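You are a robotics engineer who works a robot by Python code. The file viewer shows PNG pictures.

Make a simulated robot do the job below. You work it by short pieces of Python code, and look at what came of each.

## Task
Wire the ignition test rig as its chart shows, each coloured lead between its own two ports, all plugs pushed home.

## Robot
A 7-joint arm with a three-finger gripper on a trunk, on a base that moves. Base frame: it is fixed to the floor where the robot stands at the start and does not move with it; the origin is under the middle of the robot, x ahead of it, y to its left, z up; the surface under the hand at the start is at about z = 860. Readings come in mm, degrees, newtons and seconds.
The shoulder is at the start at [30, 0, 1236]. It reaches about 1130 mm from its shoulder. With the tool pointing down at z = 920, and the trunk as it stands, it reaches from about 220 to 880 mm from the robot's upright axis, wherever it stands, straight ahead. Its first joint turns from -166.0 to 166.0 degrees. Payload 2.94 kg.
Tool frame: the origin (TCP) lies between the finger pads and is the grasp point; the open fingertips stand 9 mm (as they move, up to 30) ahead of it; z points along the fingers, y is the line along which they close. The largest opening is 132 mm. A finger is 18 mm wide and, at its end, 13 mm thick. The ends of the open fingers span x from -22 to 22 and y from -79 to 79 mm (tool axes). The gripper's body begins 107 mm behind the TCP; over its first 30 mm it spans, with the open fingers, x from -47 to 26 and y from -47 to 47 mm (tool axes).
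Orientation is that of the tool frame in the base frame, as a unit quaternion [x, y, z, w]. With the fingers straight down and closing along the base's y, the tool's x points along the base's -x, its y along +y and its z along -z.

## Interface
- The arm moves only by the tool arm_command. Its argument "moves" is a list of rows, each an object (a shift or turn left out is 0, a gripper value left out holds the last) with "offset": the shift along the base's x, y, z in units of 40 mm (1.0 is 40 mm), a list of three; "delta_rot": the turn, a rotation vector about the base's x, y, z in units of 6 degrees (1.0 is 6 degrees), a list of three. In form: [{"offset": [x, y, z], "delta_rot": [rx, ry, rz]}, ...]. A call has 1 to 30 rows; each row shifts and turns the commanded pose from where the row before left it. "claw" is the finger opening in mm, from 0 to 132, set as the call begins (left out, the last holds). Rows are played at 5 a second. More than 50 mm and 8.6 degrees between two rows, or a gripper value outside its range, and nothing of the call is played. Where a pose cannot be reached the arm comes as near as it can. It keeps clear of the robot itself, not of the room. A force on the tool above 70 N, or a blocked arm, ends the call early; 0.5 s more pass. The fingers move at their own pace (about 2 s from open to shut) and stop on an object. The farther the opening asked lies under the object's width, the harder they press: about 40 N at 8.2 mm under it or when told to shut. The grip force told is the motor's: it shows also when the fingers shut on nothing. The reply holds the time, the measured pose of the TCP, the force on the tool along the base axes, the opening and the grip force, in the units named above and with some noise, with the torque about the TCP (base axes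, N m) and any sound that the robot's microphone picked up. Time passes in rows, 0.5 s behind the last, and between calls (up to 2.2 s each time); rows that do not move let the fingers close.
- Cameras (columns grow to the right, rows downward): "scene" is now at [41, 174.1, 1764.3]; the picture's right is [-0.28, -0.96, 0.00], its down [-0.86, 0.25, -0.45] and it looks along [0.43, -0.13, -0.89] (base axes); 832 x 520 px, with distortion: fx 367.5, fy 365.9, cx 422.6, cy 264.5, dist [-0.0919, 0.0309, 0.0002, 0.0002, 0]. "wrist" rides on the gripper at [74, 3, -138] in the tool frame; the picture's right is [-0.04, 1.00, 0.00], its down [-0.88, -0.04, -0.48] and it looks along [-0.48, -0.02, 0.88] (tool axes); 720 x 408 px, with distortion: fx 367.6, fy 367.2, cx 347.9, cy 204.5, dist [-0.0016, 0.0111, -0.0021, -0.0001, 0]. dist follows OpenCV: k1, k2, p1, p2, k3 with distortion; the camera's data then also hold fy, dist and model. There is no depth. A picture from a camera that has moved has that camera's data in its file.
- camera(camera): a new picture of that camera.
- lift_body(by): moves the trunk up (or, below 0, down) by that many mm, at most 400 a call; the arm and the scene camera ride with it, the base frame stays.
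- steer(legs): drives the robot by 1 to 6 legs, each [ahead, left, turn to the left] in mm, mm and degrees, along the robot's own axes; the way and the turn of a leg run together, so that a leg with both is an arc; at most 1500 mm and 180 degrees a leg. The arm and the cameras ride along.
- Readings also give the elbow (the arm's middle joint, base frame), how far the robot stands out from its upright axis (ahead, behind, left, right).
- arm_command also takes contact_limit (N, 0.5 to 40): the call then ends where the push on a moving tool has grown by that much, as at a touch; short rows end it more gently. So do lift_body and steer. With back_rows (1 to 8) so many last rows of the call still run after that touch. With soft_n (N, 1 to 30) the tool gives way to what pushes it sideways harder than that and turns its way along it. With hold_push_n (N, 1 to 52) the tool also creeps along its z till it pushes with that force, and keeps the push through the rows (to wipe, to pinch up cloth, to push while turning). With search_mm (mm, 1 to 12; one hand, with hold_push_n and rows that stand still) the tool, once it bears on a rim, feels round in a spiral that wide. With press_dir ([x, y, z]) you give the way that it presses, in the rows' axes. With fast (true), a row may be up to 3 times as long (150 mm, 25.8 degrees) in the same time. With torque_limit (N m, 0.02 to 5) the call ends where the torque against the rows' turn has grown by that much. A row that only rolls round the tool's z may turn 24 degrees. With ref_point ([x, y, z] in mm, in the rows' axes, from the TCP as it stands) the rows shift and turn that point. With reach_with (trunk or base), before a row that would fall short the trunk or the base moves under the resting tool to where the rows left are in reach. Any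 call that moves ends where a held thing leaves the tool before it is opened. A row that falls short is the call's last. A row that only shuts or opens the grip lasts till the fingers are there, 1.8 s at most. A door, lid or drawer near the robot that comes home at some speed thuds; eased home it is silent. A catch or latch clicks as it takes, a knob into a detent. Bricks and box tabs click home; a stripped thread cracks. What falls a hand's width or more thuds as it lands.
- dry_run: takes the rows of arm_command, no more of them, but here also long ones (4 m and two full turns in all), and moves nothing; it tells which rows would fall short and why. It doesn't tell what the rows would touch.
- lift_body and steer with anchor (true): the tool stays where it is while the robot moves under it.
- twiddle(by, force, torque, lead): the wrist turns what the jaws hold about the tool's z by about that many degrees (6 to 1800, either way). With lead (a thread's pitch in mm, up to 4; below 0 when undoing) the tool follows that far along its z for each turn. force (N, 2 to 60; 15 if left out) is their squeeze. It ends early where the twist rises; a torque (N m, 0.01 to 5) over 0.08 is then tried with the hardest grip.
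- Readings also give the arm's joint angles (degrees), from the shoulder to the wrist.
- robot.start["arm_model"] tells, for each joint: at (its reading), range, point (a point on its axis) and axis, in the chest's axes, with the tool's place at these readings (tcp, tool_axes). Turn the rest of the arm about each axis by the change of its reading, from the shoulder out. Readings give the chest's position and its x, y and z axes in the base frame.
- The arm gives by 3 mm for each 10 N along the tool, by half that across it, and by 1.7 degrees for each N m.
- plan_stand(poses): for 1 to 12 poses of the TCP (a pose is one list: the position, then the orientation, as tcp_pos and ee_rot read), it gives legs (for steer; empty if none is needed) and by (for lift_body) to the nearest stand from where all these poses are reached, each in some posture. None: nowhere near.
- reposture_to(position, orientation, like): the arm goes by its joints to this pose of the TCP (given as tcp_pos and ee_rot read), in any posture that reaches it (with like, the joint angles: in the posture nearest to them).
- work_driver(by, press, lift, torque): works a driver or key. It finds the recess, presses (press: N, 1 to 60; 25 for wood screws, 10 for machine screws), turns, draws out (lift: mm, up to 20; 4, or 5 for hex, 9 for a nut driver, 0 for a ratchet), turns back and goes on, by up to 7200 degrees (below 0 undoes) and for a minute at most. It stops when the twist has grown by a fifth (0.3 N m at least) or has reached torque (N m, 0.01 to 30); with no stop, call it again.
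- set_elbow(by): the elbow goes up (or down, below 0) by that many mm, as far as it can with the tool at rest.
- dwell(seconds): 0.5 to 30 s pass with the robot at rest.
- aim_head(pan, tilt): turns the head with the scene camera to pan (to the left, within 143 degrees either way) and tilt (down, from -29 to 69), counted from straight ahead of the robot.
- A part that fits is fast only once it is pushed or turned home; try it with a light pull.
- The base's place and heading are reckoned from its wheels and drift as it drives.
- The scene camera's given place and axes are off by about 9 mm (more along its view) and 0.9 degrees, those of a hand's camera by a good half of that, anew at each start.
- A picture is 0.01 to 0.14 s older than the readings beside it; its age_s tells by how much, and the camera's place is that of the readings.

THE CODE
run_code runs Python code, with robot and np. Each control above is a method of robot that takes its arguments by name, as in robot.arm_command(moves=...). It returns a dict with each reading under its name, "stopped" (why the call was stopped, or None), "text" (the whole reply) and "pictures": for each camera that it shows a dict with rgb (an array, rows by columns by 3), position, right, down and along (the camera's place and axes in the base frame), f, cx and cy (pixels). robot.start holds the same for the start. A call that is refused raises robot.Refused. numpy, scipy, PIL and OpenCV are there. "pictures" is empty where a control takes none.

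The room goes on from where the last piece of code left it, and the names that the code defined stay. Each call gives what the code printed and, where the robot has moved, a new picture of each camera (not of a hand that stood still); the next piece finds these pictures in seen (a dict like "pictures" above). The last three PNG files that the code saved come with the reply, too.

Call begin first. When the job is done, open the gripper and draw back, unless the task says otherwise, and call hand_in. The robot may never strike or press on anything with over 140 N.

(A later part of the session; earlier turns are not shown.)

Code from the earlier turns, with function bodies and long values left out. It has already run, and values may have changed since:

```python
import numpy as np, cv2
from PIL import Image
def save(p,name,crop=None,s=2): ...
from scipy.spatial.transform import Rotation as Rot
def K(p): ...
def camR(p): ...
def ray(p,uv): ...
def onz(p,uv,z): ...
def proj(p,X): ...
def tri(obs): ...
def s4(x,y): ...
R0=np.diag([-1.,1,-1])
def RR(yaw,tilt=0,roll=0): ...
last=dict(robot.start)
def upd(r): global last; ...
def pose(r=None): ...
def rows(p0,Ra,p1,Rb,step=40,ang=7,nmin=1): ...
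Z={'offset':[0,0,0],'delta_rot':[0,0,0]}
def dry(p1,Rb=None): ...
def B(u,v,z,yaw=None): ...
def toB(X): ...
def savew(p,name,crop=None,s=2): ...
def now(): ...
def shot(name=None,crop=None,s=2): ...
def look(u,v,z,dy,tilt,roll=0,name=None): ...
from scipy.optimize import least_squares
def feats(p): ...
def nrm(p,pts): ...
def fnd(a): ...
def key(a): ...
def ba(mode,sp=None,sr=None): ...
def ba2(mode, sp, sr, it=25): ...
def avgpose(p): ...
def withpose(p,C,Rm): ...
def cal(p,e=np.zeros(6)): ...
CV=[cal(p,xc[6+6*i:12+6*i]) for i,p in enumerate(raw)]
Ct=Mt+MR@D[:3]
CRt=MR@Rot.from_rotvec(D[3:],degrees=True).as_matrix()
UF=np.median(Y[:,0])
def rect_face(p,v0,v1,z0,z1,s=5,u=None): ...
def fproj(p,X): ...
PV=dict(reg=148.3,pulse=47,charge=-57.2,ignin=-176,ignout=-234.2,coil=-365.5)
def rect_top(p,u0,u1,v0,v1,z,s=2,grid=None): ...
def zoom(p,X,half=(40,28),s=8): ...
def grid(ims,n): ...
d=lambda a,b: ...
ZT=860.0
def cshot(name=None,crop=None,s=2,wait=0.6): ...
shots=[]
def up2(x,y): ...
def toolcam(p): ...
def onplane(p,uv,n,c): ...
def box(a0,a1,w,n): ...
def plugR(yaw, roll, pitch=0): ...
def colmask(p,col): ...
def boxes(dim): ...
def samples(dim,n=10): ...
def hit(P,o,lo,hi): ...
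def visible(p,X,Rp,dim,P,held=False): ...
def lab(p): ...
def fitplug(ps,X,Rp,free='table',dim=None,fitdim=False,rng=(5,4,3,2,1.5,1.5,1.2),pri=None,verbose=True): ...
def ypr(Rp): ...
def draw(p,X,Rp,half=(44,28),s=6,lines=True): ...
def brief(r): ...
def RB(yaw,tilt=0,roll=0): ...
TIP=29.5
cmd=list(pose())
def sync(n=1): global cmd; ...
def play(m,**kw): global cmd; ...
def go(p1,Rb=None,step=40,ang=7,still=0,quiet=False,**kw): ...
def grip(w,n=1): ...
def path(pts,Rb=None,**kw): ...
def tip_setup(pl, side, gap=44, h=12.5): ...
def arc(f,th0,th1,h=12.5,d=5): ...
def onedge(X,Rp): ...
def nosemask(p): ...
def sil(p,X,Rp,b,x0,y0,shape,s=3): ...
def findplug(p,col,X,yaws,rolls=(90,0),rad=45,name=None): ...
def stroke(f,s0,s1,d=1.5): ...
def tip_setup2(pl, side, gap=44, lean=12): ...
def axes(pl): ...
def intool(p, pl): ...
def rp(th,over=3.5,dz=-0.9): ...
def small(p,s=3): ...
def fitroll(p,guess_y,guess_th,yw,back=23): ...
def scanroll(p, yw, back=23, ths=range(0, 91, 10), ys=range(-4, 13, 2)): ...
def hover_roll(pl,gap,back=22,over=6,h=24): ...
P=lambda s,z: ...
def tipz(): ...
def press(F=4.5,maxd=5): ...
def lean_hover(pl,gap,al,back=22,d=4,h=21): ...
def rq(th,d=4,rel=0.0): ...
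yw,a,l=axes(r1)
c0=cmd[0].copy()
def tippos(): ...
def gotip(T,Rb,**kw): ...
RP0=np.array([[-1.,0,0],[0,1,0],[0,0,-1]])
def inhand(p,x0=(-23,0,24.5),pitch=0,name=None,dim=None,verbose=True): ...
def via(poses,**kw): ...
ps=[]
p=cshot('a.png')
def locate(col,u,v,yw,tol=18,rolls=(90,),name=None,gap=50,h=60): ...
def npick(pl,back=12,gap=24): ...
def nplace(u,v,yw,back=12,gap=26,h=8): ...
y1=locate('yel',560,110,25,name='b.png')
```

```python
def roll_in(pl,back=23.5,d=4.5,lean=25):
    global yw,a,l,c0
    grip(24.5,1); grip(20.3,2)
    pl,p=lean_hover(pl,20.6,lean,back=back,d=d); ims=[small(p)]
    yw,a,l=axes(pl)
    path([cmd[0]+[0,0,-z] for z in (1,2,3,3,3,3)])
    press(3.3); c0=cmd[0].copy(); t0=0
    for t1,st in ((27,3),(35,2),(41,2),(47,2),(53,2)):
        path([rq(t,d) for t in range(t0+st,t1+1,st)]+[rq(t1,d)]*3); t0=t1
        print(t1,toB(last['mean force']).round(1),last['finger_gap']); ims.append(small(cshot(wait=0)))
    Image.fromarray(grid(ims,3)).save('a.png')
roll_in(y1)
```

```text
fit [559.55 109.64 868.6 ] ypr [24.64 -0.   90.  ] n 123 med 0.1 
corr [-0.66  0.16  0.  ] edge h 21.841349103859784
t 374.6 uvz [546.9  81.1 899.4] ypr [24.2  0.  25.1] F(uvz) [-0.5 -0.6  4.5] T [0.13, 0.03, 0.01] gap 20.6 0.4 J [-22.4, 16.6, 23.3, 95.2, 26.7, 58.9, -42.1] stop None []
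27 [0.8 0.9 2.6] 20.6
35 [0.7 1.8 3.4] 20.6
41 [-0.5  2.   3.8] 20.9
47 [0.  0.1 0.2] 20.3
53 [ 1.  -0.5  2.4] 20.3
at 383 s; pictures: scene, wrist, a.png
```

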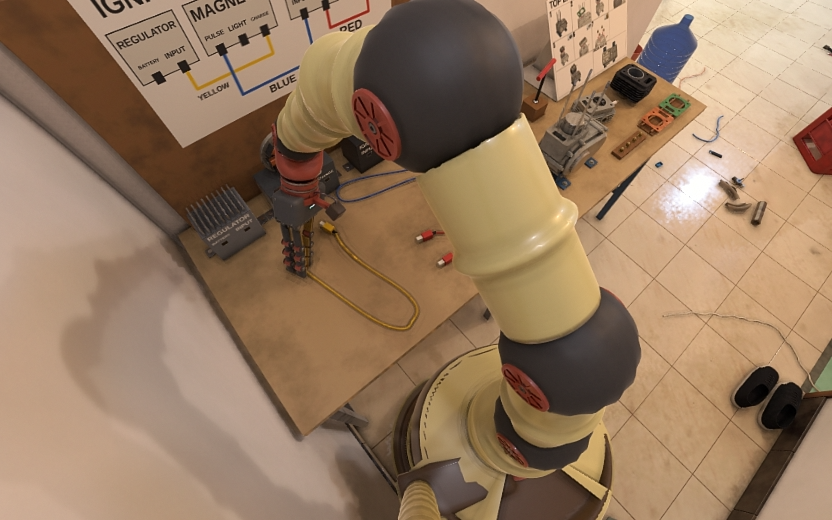

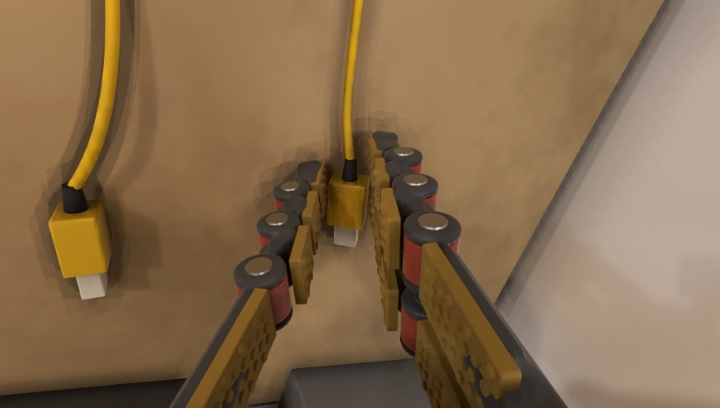

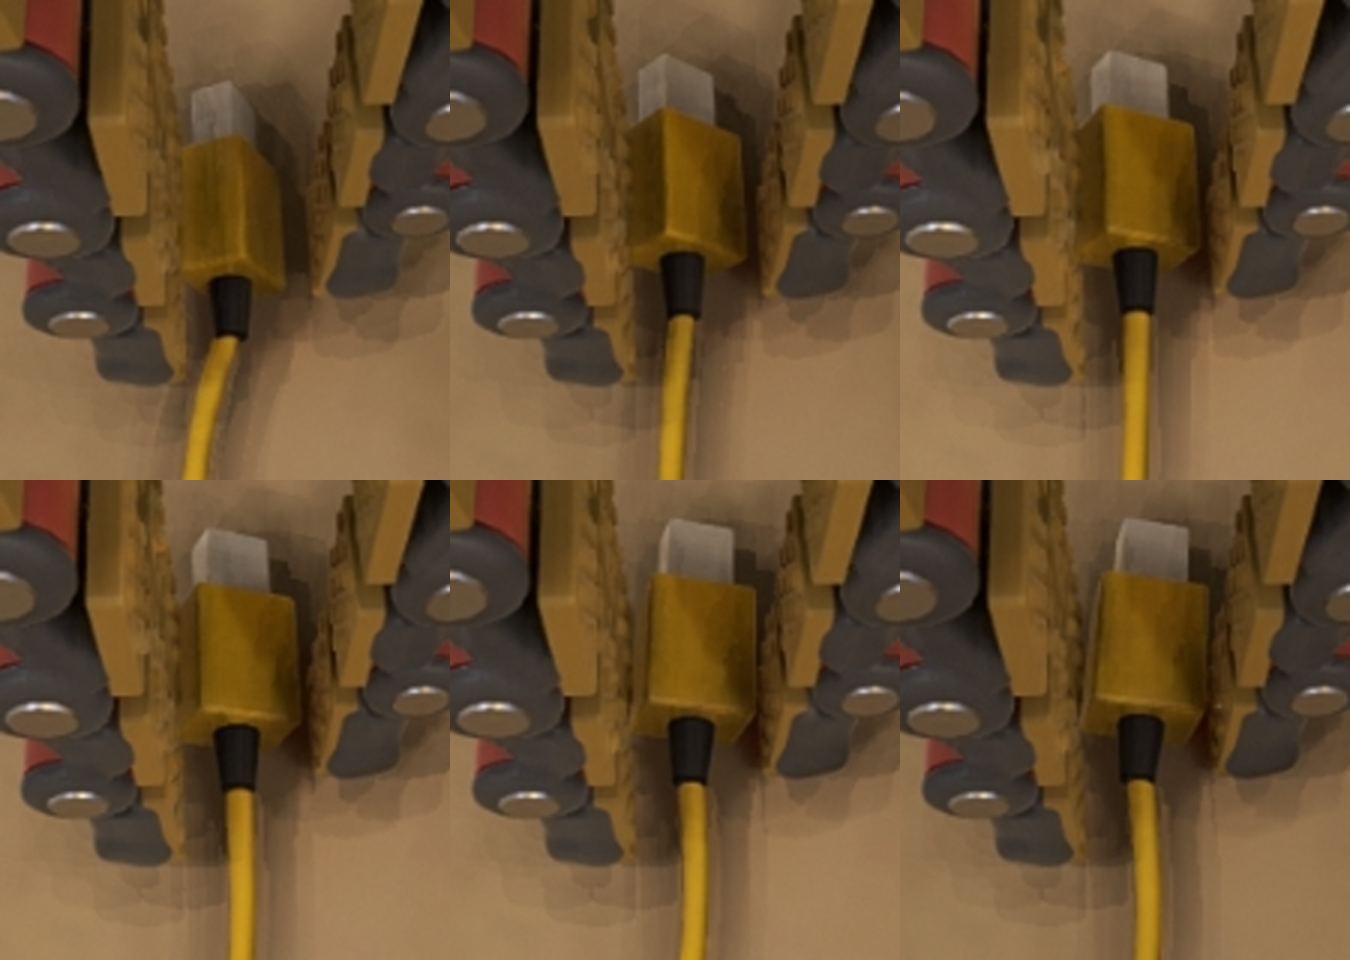

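```python
def square_up():
    global yw
    grip(15.5,4); brief(last); ims=[small(cshot(wait=0))]
    go(cmd[0]+[0,0,4],step=2,quiet=True)
    T=tippos(); T[2]=ZT+11; gotip(T,RB(yw),ang=3,still=1,quiet=True)
    for h in (4,2,0.5,-0.5,-1.5):
        T[2]=ZT+h; gotip(T,RB(yw),step=1,still=3,quiet=True); print(h,toB(last['mean force']).round(1),last['finger_gap'],last['finger_force'])
        if last['mean force'][2]>6 and last['finger_gap']<18.7: break
    ims.append(small(cshot(wait=0)))
    grip(9,4); brief(last)
    p=cshot(); ims.append(small(p)); hT=(p['position']-p['R']@Ct)[2]-ZT-7
    print('plug axis below TCP (from bench contact)',hT,ypr(p['R']@R0))
    go(cmd[0]+[0,0,30],step=4,still=1,quiet=True)
    p=cshot(); x,r,im=inhand(p,(-24,0,hT))
    Image.fromarray(grid(ims,3)).save('a.png'); Image.fromarray(im).save('b.png'); brief(last)
    return x,r,hT
hx,hr,hT=square_up()
```

```text
t 383.9 uvz [539.1  95.9 893.8] ypr [24.2 -0.1 24.9] F(uvz) [ 0.3 -0.3  1.3] T [-0.01, 0.02, -0.01] gap 18.1 12.2 J [-23.9, 15.9, 23.9, 96.2, 27.2, 57.5, -41.4] stop None []
4 [ 0.1 -0.   0.3] 18.1 11.6
2 [-0.1  0.2  2. ] 18.1 12.3
0.5 [-1.1 -1.   6. ] 18.1 11.6
t 393.0 uvz [533.9 107.7 891.8] ypr [24.5  0.4 -0. ] F(uvz) [-0.4 -0.8  4.8] T [-0.02, -0.1, 0.02] gap 17.9 39.7 J [-36.8, 9.7, 24.3, 102.0, 0.0, 43.3, -11.3] stop None []
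plug axis below TCP (from bench contact) 24.63572832034481 [24.51  0.36 -0.04]
in hand [-14.92   0.01  12.86] nose tip [-27.88  -0.41  13.79] yaw,pitch,roll [-1.87 -4.11 -3.58]
t 396.2 uvz [534.2 107.4 919.2] ypr [24.5  0.3  0. ] F(uvz) [ 0.1  0.4 -0.1] T [0.01, 0.01, -0.04] gap 17.9 39.8 J [-36.7, 8.1, 22.9, 101.7, 0.1, 46.8, -11.5] stop None []
at 396 s; pictures: scene, wrist, a.png, b.png
```

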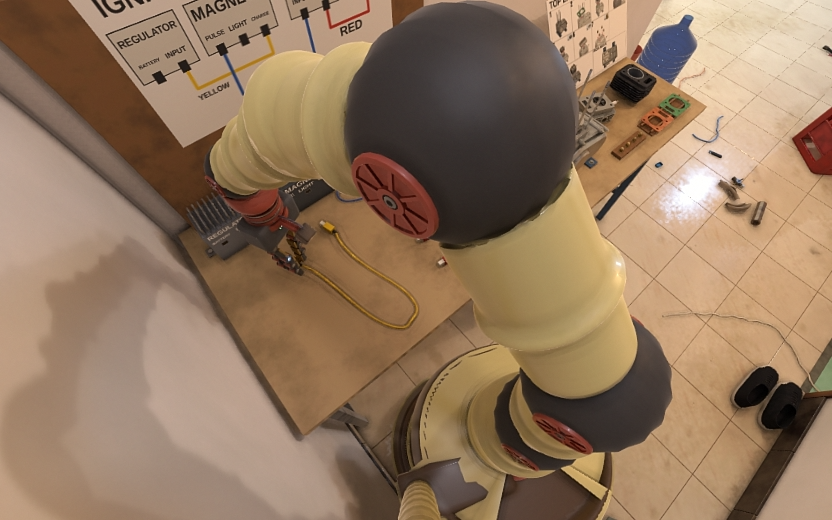

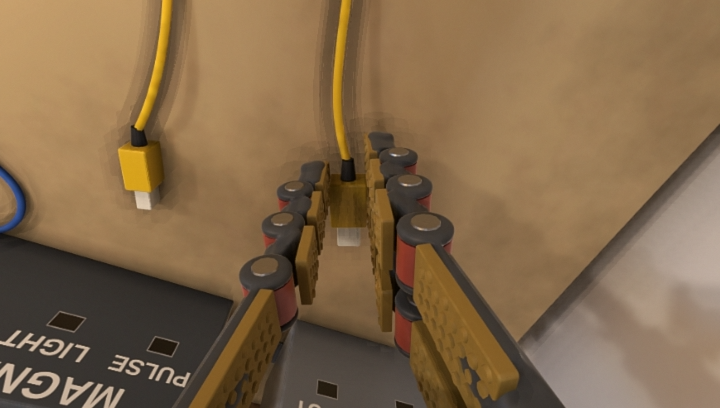

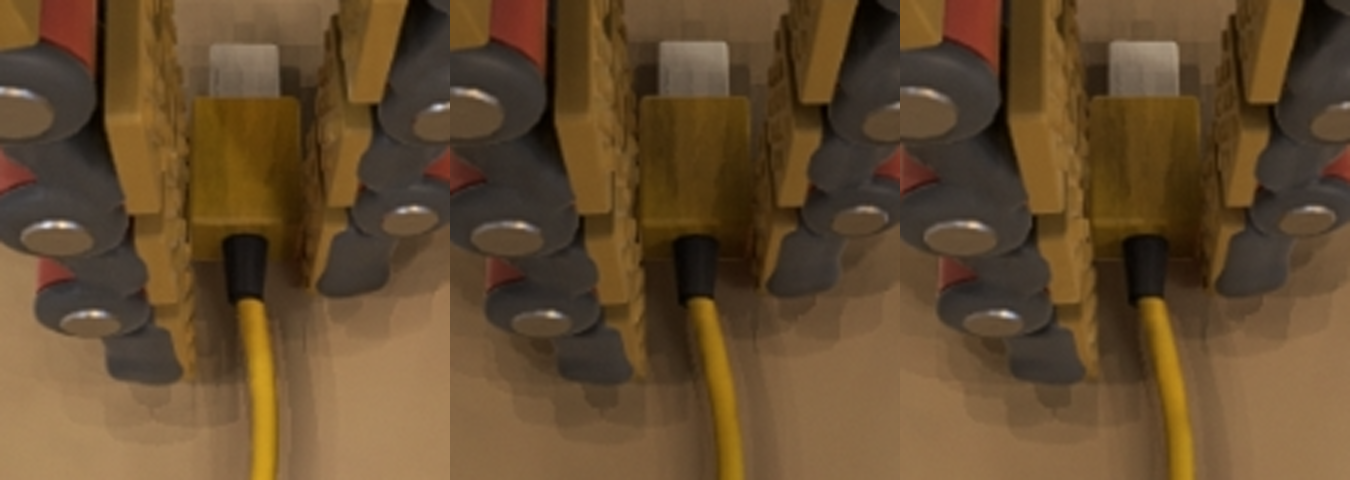

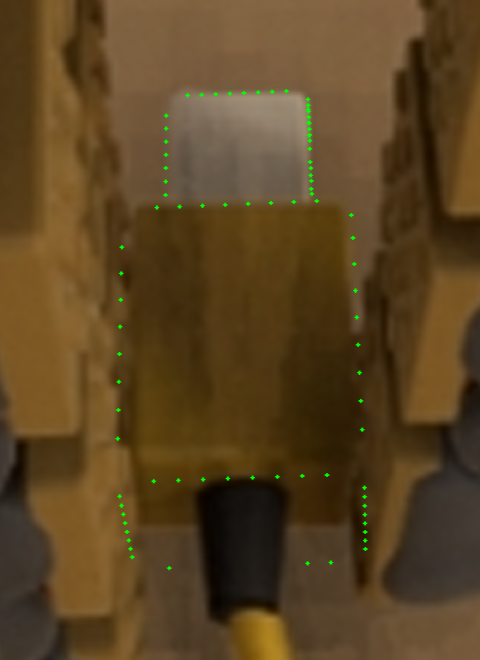

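```python
def inhand2(p,hT,x0=-24):
    q=dict(p); q['position']=p['tcp']+p['R']@Ct; q['right'],q['down'],q['along']=(p['R']@CRt).T
    def pri(X,Rp):
        x=(X-q['tcp'])@q['R']; r=q['R'].T@Rp; c=x+r@np.array([-17,0,0])
        return np.array([c[1]*0.5,r[1,2]*57*20,r[2,0]*57*20,(x[2]-hT)*30,r[1,0]*57*0.15])
    pl=fitplug([q],q['tcp']+q['R']@np.array([x0,0,hT]),q['R']@RP0,'all',rng=(4,3,2,1.5,1.2,1.2),pri=pri,verbose=False)
    x=(pl[0]-q['tcp'])@q['R']; r=q['R'].T@pl[1]
    print('in hand',x,'nose tip',x+r[:,0]*13.1,'ypr',Rot.from_matrix(RP0.T@r).as_euler('ZYX',degrees=True)*[1,-1,1])
    return x,r,draw(q,*pl,half=(40,55),s=6)
hx,hr,im=inhand2(shots[-1],hT); Image.fromarray(im).save('b.png')
ZP=909.0
def aim(port,dist,dv=0,dz=0,pitch=0):
    # TCP pose that puts the nose tip 'dist' mm before the port
    Rt=plugR(0,0,pitch)@hr.T
    return B(UF-dist,PV[port]+dv,ZP+dz)-Rt@(hx+hr[:,0]*13.1),Rt
P_,R_=aim('reg',45); go(P_,R_,step=10,ang=4,quiet=True)
P_,R_=aim('reg',10); go(P_,R_,step=8,still=2)
p=cshot('a.png')
def portview(p,port,s=12):
    v=PV[port]; im=rect_face(p,v-20,v+20,ZP-22,ZP+22,s); im=np.clip(im*1.7,0,255).astype(np.uint8)
    for vv in(-7,7): cv2.line(im,(int((20+vv)*s),0),(int((20+vv)*s),44*s),(0,255,0),1)
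    for zz in(-5,5): cv2.line(im,(0,int((22+zz)*s)),(40*s,int((22+zz)*s)),(0,255,0),1)
    return im
Image.fromarray(portview(p,'reg')).save('c.png')
```

```text
in hand [-22.81  -0.47  24.64] nose tip [-35.91  -0.9   24.64] ypr [-1.92 -0.   -0.  ]
t 399.7 uvz [619.9 149.  934.1] ypr [ 2.3  0.3 -0.2] F(uvz) [ 0.3 -0.  -0.5] T [-0.01, 0.0, 0.01] gap 17.9 39.7 J [-38.7, 19.5, 18.6, 86.9, -0.3, 54.5, 13.2] stop None []
at 400 s; pictures: scene, wrist, b.png, a.png, c.png
```

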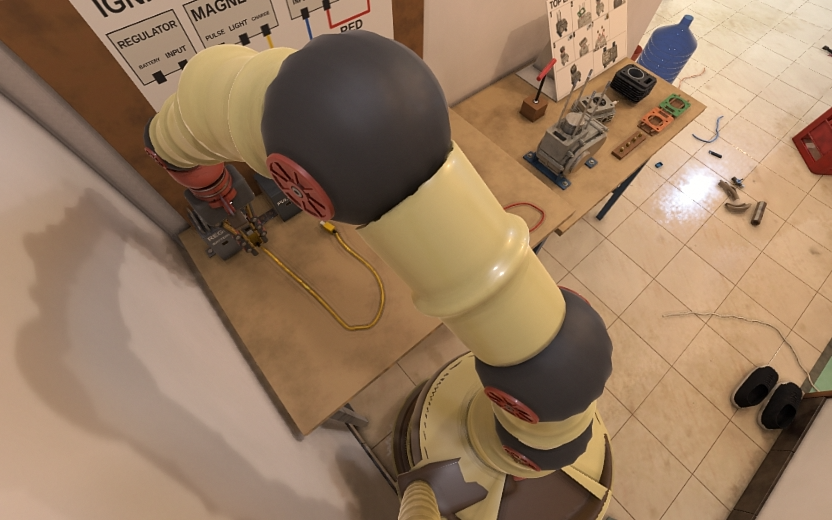

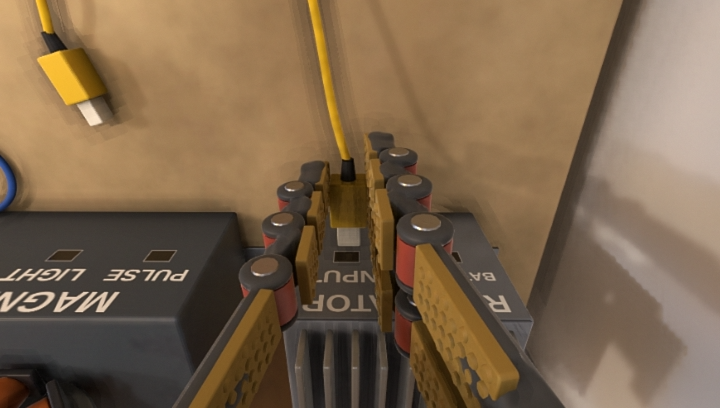

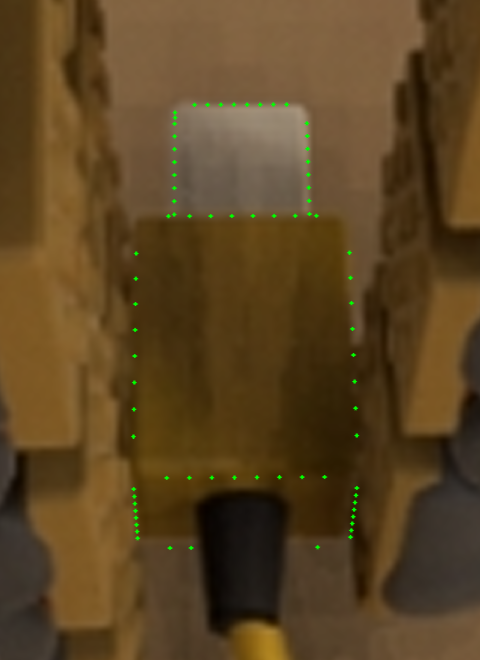

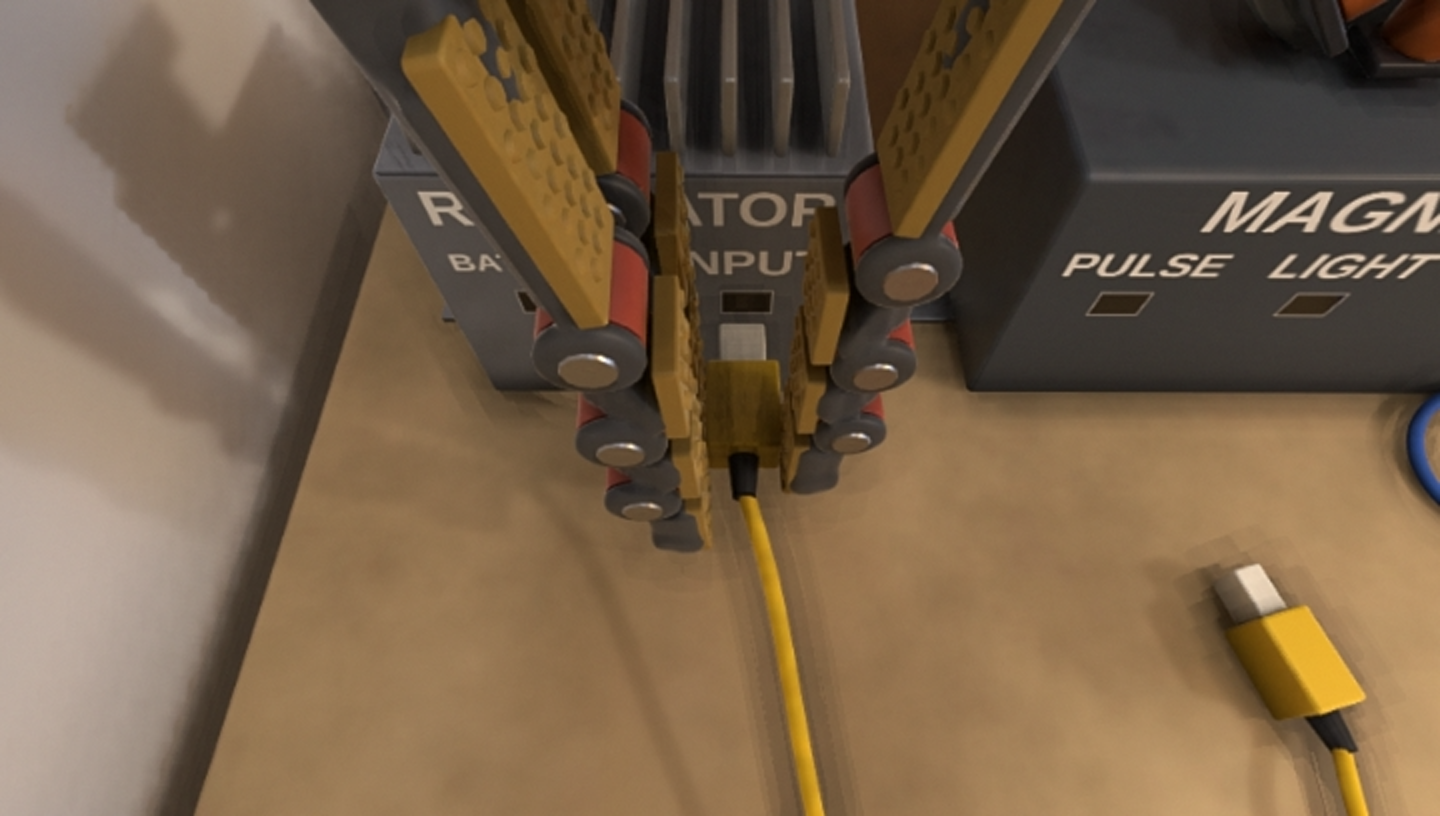

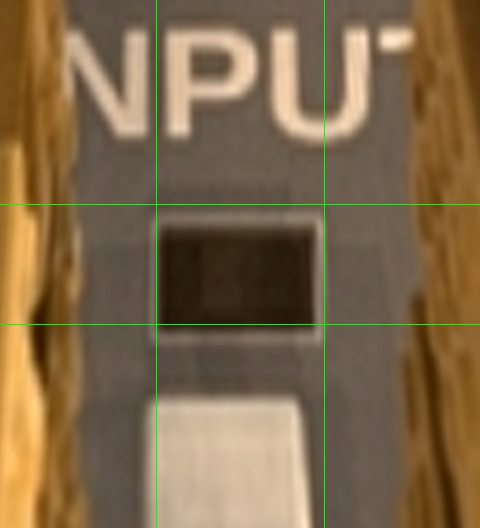

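```python
SC=5; V0,V1,Z0,Z1=-410,240,895,958
def gface(p): return cv2.cvtColor(rect_face(p,V0,V1,Z0,Z1,SC),cv2.COLOR_RGB2GRAY).astype(np.float32)
REFS=[(CV[0],165,232),(CV[10],122,178),(CV[7],-82,66),(CV[3],-262,-147),(CV[2],-392,-336)]
PATCH=[]
for rp_,va,vb in REFS:
    g=gface(rp_)
    for zc,hz in ((909,7),(925,7.5),(944,9)):
        for vc in np.arange(va+7,vb-6.9,4):
            x=int(round((V1-vc)*SC)); y=int(round((Z1-zc)*SC)); w=7*SC; h=int(hz*SC)
            t=g[y-h:y+h,x-w:x+w]; gx=np.abs(np.diff(t,axis=1)).mean(); gy=np.abs(np.diff(t,axis=0)).mean()
            if t.std()>12 and gx>0.8 and gy>0.6: PATCH.append((x,y,w,h,t))
print(len(PATCH))
def relocalise(p,verbose=True):
    g=gface(p); X=[];U=[]; m=14
    for x,y,w,h,t in PATCH:
        if y-h-m<0 or y+h+m>g.shape[0]: 
            gg=cv2.copyMakeBorder(g,m,m,0,0,cv2.BORDER_REPLICATE); s=gg[y-h:y+h+2*m,x-w-m:x+w+m]
        else: s=g[y-h-m:y+h+m,x-w-m:x+w+m]
        if s.min()==0: continue
        c=cv2.matchTemplate(s,t,cv2.TM_CCOEFF_NORMED); i,j=np.unravel_index(c.argmax(),c.shape)
        if c[i,j]<0.88 or not(0<i<2*m and 0<j<2*m): continue
        di=(c[i-1,j]-c[i+1,j])/(2*(c[i-1,j]-2*c[i,j]+c[i+1,j])); dj=(c[i,j-1]-c[i,j+1])/(2*(c[i,j-1]-2*c[i,j]+c[i,j+1]))
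        X.append(B(UF,V1-x/SC,Z1-y/SC)); U.append(fproj(p,B(UF,V1-(x+j+dj-m)/SC,Z1-(y+i+di-m)/SC))[0])
    X=np.array(X);U=np.array(U)
    if len(X)<2: print('too few patches'); return p
    mk=lambda x:withpose(p,p['position']+x[:3],Rot.from_rotvec(x[3:],degrees=True).as_matrix()@camR(p))
    s=least_squares(lambda x:np.r_[((fproj(mk(x),X)-U)/0.3).ravel(),x[:3]/0.6,x[3:]/0.12],np.zeros(6),loss='soft_l1')
    if verbose: print('patches',len(X),'shift uvz',toB(s.x[:3]),'rot',s.x[3:],'med',np.median(np.abs(s.fun[:-6]))*.3)
    return mk(s.x)
def nose(p,verbose=True):
    q=relocalise(p,verbose); Rt=camR(q)@CRt.T; t=q['position']-Rt@Ct
    return toB(t+Rt@(hx+hr[:,0]*13.1)),ypr(Rt@hr),q
n,e,q=nose(p); print('nose off',n-[UF,PV['reg'],ZP],e)
Image.fromarray(portview(q,'reg')).save('c.png')
```

```text
228
patches 55 shift uvz [-0.06 -0.48  0.67] rot [ 0.12 -0.07  0.05] med 0.08131053250477295
nose off [-10.52   1.2    1.08] [ 0.36  0.39 -0.12]
at 400 s; pictures: c.png
```

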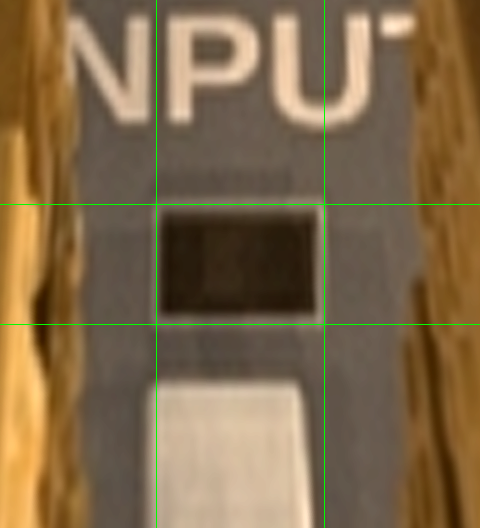

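```python
def rel(du,dv,dz,n=1,still=3,**kw):
    d=B(du,dv,dz); return play([{'offset':(d/n/40).tolist(),'delta_rot':[0,0,0]}]*n+[Z]*still,**kw)
def servo(port,dist=2.5,tol=0.3,it=6,dz0=0,dv0=0):
    for k in range(it):
        p=cshot(wait=0.5); n,e,q=nose(p,False); off=n-[UF-dist,PV[port]+dv0,ZP+dz0]
        print('off',off,'ypr',e)
        if abs(off[1])<tol and abs(off[2])<tol and abs(off[0])<1.2: break
        if np.abs(off).max()>15: raise SystemExit
        rel(-off[0] if abs(off[0])>0.8 else 0,-off[1],-off[2],n=2,still=1)
    return q
q=servo('reg')
ims=[portview(q,'reg')]
r=rel(7,0,0,n=10,still=0,contact_limit=4); brief(r)
p=cshot(); brief(last); n,e,q=nose(p); print('nose off',n-[UF,PV['reg'],ZP],e)
ims.append(portview(q,'reg')); Image.fromarray(grid(ims,2)).save('a.png')
```

```text
off [-8.02  1.2   1.08] ypr [ 0.36  0.39 -0.12]
off [ 0.45 -0.38 -0.21] ypr [ 0.35  0.42 -0.13]
off [ 0.43 -0.39 -0.15] ypr [ 0.35  0.43 -0.12]
off [ 0.39  0.02 -0.11] ypr [ 0.35  0.42 -0.12]
!! err 3.1 0.3 stopped in row 7: the force on the tool changed by as much as was asked; the commanded pose now lies on the row's line, as far along as the tool got []
t 406.3 uvz [633.1 148.4 933.4] ypr [ 2.3  0.4 -0.2] F(uvz) [-0.4  0.7  2.2] T [0.02, -0.07, -0.01] gap 17.9 39.9 J [-38.4, 20.9, 18.2, 85.2, -0.3, 55.1, 12.8] stop stopped in row 7: the force on the tool changed by as much as was asked; the commanded pose now lies on the row's line, as far along as the tool got []
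t 406.9 uvz [632.9 148.4 933.4] ypr [ 2.3  0.4 -0.2] F(uvz) [-0. -0.  2.] T [0.02, -0.12, -0.06] gap 17.9 40.1 J [-38.4, 20.9, 18.2, 85.2, -0.3, 55.1, 12.8] stop None []
patches 51 shift uvz [-0.79 -0.29  0.22] rot [ 0.1  -0.22  0.03] med 0.07980395682298537
nose off [0.95 0.19 0.89] [ 0.33  0.58 -0.15]
at 407 s; pictures: scene, wrist, a.png
```

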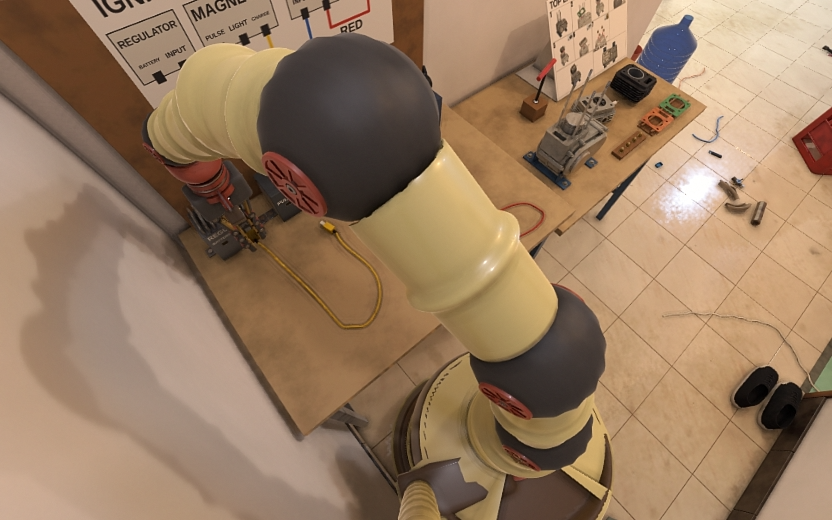

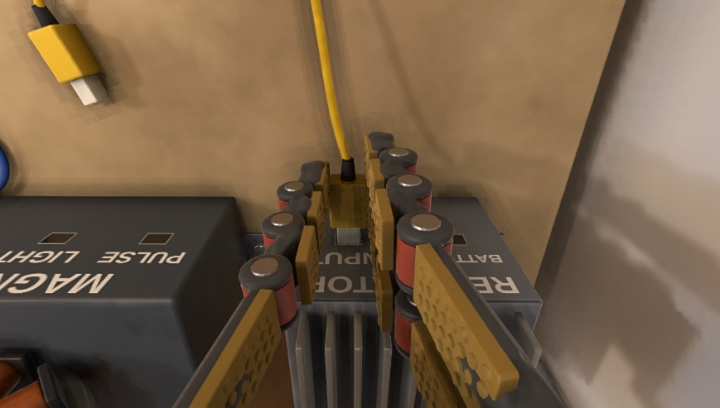

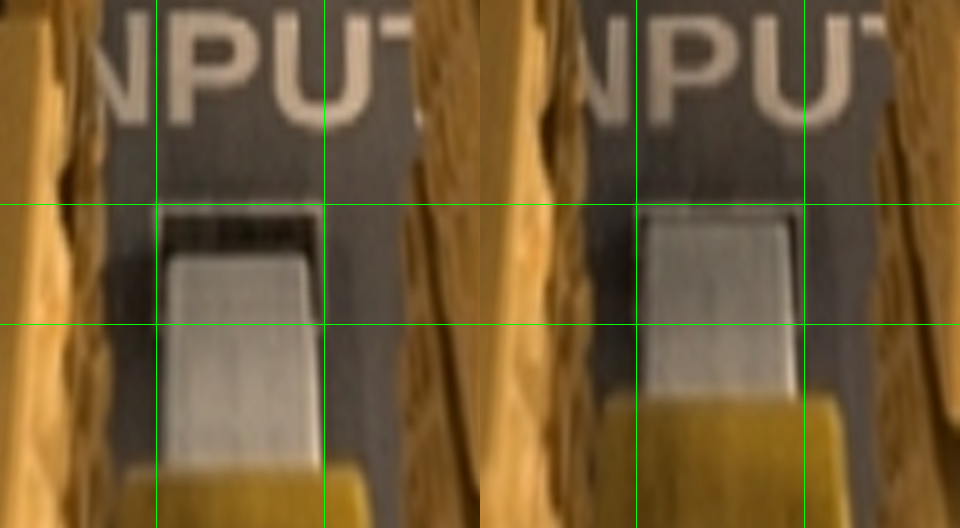

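```python
r=rel(7,0,0.4,n=10,still=0,contact_limit=10); brief(r)
p=cshot(); brief(last); n,e,q=nose(p); print('nose off',n-[UF,PV['reg'],ZP],e)
Image.fromarray(portview(q,'reg')).save('a.png')
```

```text
t 409.0 uvz [636.4 148.  933.3] ypr [ 2.2  0.2 -0.3] F(uvz) [-4.1 -2.2  5.3] T [-0.02, -0.05, -0.05] gap 17.9 39.6 J [-38.3, 21.9, 17.8, 84.1, -0.4, 55.9, 12.9] stop None []
t 409.6 uvz [636.4 148.  933.3] ypr [ 2.2  0.2 -0.3] F(uvz) [-4.8 -1.7  4.6] T [-0.04, -0.11, -0.06] gap 17.9 39.9 J [-38.3, 21.9, 17.8, 84.1, -0.4, 55.8, 12.9] stop None []
patches 51 shift uvz [-0.29  0.15  0.05] rot [ 0.19 -0.12  0.02] med 0.09342303376688221
nose off [5.57 0.12 0.92] [ 0.23  0.32 -0.21]
at 410 s; pictures: scene, wrist, a.png
```

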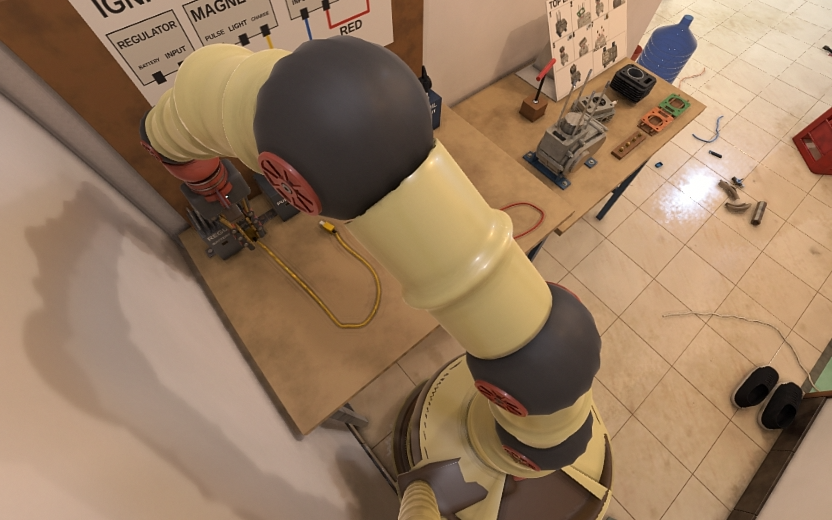

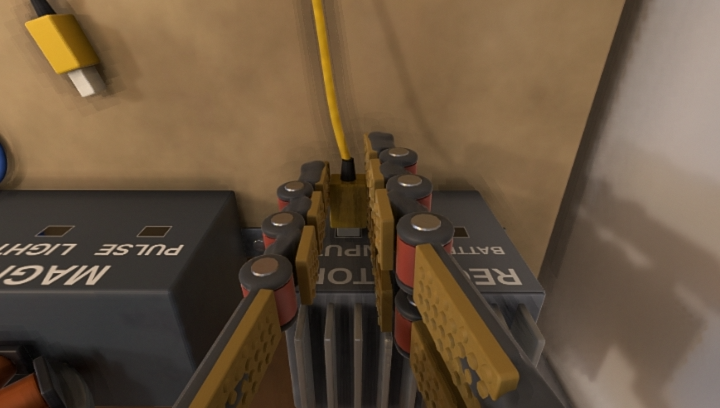

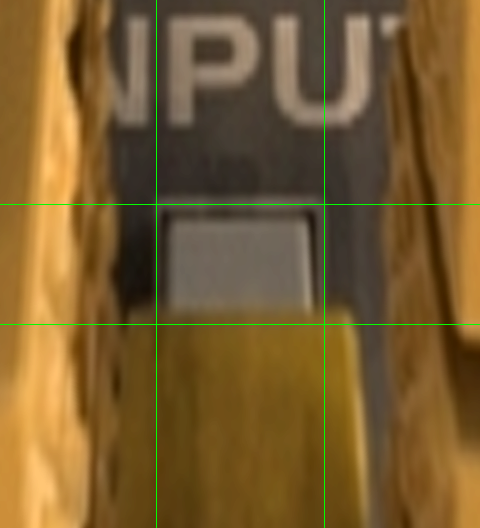

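```python
def Fb(): return toB(last.get('mean force',last['force']))
def push(port,Fmax=22,steps=12,du=1.5):
    for k in range(steps):
        F=Fb(); dv=np.clip(F[1]*0.12,-.5,.5)*(abs(F[1])>0.8); dz=np.clip(F[2]*0.22,-.9,.9)*(abs(F[2])>0.8)
        r=rel(du,dv,dz,n=2,still=3)
        p=cshot(wait=0); n,e,q=nose(p,False)
        print('F',Fb().round(1),'T',last['torque'],'nose',(n-[UF,PV[port],ZP]).round(1),e.round(1))
        if Fb()[0]<-Fmax or r['bad']: break
    return q
q=push('reg',Fmax=16)
Image.fromarray(portview(q,'reg')).save('a.png'); print(last['text'])
```

```text
F [-7.3 -0.6  4.8] T [0.01, 0.0, 0.01] nose [6.5 0.1 0.9] [ 0.4  0.2 -0.2]
F [-9.3 -0.8  3.4] T [-0.11, 0.09, -0.04] nose [7.2 0.  0.9] [-0.1 -0.2  0.1]
!! err 6.1 1.0 None []
F [-11.2   0.1   4.2] T [-0.06, 0.09, -0.02] nose [ 7.9 -0.   0.9] [-0.1 -0.3  0.1]
time_s: 412.9
tcp_pos: [527.0, 389.9, 934.6]
ee_rot: [-0.219, 0.976, 0.0, -0.004]
force: [-10.6, -4.5, 4.0]
mean force: [-10.31, -4.41, 4.22]
torque: [-0.06, 0.09, -0.02]
finger_gap: 17.9
finger_force: 40.0
joint angles: [-37.9, 22.8, 17.5, 83.1, 0.3, 56.9, 12.5]
elbow: [235.5, 160.9, 1399.7]
joints allow a turn about the tool's z of: [160.0, -180.0]
trunk travel left (down, up): [-113.0, 427.0]
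robot x, y, heading: [4.3, -0.4, 0.2]
stands out: [594.0, 270.0, 454.0, 270.0]
chest position: [2.8, 2.5, 1047.6]
chest axes: [[1.0, 0.0, -0.0022], [0.0, 1.0, -0.0028], [0.0022, 0.0028, 1.0]]
head pan, tilt: [-16.0, 63.2]
at 413 s; pictures: scene, wrist, a.png
```

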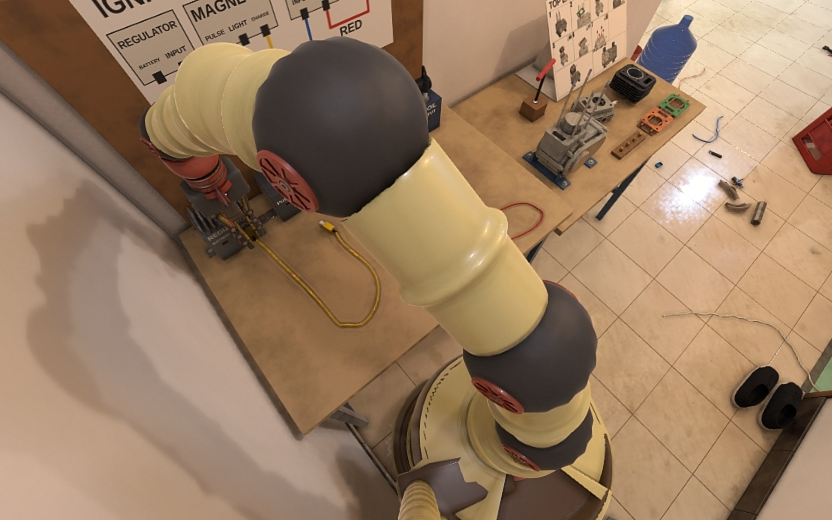

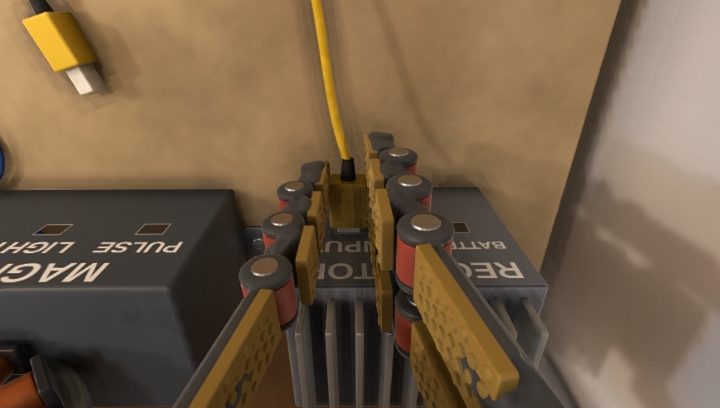

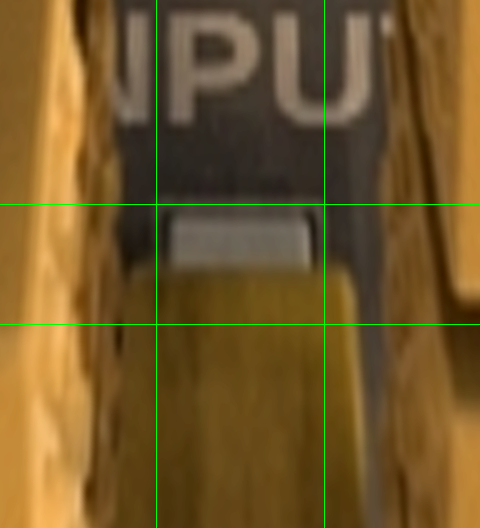

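```python
def push(port,Fmax=22,steps=12,du=1.5,kz=0.1):
    global cmd
    n0=None
    for k in range(steps):
        F=Fb(); dv=np.clip(F[1]*0.12,-.5,.5)*(abs(F[1])>0.8); dz=np.clip(F[2]*kz,-.7,.7)*(abs(F[2])>0.8)
        cmd=list(pose()); r=rel(du,dv,dz,n=2,still=3)
        p=cshot(wait=0); n,e,q=nose(p,False); o=n-[UF,PV[port],ZP]
        print('F',Fb().round(1),'T',last['torque'],'nose',o.round(1),e.round(1))
        if Fb()[0]<-Fmax or r['bad']: break
    return q
q=push('reg',Fmax=22)
Image.fromarray(portview(q,'reg')).save('a.png'); print(last['text'])
```

```text
SOUND heard: snap
F [-8.7  0.5  1.9] T [-0.02, 0.13, 0.05] nose [11.2 -0.   0.9] [-0.1 -0.3  0.2]
F [-9.   0.9  1.6] T [0.0, 0.16, 0.01] nose [11.3 -0.   0.9] [-0.  -0.3  0.2]
F [-10.3  -0.9   2.5] T [-0.11, 0.16, 0.01] nose [12.1 -0.   0.9] [-0.2 -0.3  0. ]
F [-12.    0.3   1.3] T [-0.11, 0.24, -0.02] nose [12.1 -0.   0.9] [-0.1 -0.6  0.1]
F [-16.1   0.9   1.8] T [-0.1, 0.23, -0.03] nose [12.1 -0.   0.9] [-0.1 -0.8  0.1]
F [-22.1  -1.4   2. ] T [-0.18, 0.36, -0.07] nose [12.1 -0.   0.7] [-0.2 -1.1  0. ]
time_s: 419.5
tcp_pos: [530.5, 392.9, 934.5]
ee_rot: [-0.218, 0.976, -0.003, -0.012]
force: [-19.8, -10.6, 2.0]
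mean force: [-19.69, -10.13, 2.0]
torque: [-0.18, 0.36, -0.07]
finger_gap: 17.9
finger_force: 39.7
joint angles: [-37.8, 24.3, 17.0, 81.5, 0.4, 58.5, 12.4]
elbow: [243.5, 166.9, 1393.2]
joints allow a turn about the tool's z of: [160.0, -180.0]
trunk travel left (down, up): [-113.0, 427.0]
robot x, y, heading: [4.2, -0.5, 0.2]
stands out: [602.0, 270.0, 458.0, 270.0]
chest position: [1.5, 1.8, 1047.8]
chest axes: [[1.0, 0.0, -0.001], [0.0, 1.0, -0.0021], [0.001, 0.0021, 1.0]]
head pan, tilt: [-16.0, 63.2]
at 420 s; pictures: scene, wrist, a.png
```

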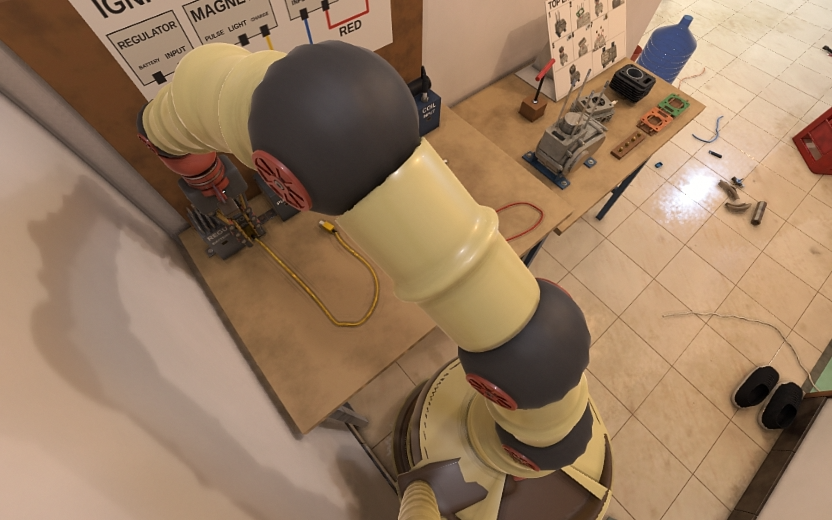

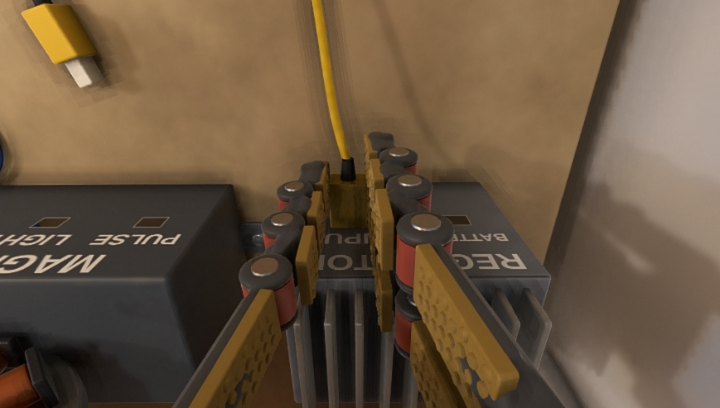

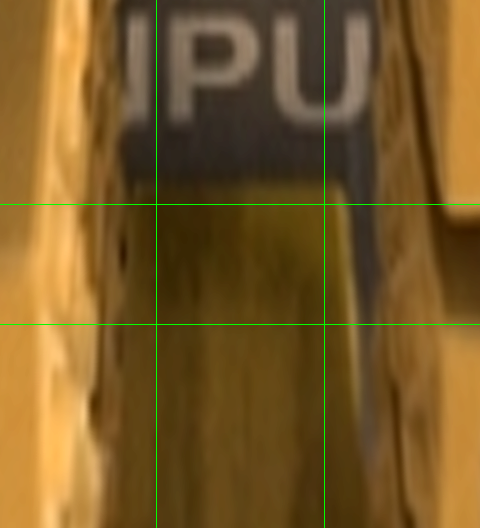

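```python
def toforce(Ft,port,it=8):
    global cmd
    for k in range(it):
        F=Fb(); e=F[0]-Ft
        if abs(e)<1.2 and k: break
        cmd=list(pose()); rel(np.clip(e*0.3,-3,3),np.clip(F[1]*0.1,-.4,.4),np.clip(F[2]*0.15,-.6,.6),n=2,still=3)
    p=cshot(wait=0); n,e,q=nose(p,False); print('F',Fb().round(1),'nose',(n-[UF,PV[port],ZP]).round(1),e.round(1))
def release(port,name='a.png'):
    global cmd
    toforce(3,port); toforce(-10,port); toforce(-1.5,port)
    grip(32,4); cmd=list(pose()); brief(last)
    rel(-6,0,0,n=2,still=0); rel(-4,0,45,n=5,still=0)
    grip(70,1)
    go(B(600,PV[port],975),RB(0,15),still=2,quiet=True)
    p=cshot(name); q=relocalise(p)
    pl=fitplug([q],B(UF,PV[port],ZP),plugR(0,0),'all',rng=(3,2,1.5,1.2),pri=lambda X,Rp:np.array([(X[2]-ZP)*5]))
    print('body front from face',toB(pl[0])-[UF,PV[port],ZP])
    Image.fromarray(draw(q,*pl,half=(50,50),s=7,lines=False)).save('b.png')
release('reg')
```

```text
F [ 2.3 -0.2 -6.6] nose [12.1 -0.1  1. ] [-0.1  0.1  0.2]
F [-10.6  -0.6  -1. ] nose [12.1 -0.1  0.9] [-0.2 -0.3  0.1]
F [-0.7 -1.1 -3.7] nose [12.1 -0.1  1. ] [-0.2  0.   0.1]
t 429.7 uvz [643.7 148.5 936.2] ypr [2.  0.1 0.1] F(uvz) [-0.1 -0.4 -0.8] T [-0.01, -0.01, 0.01] gap 31.9 0.0 J [-38.0, 22.4, 17.6, 83.2, 0.0, 56.3, 12.5] stop None []
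patches 88 shift uvz [-0.59  0.14 -0.18] rot [ 0.01 -0.02  0.01] med 0.038796791182818424
fit [666.72 148.22 909.01] ypr [ 0.68 -0.32 -2.05] n 95 med 0.25 
body front from face [-0.43 -0.08  0.01]
at 435 s; pictures: scene, wrist, a.png, b.png
```

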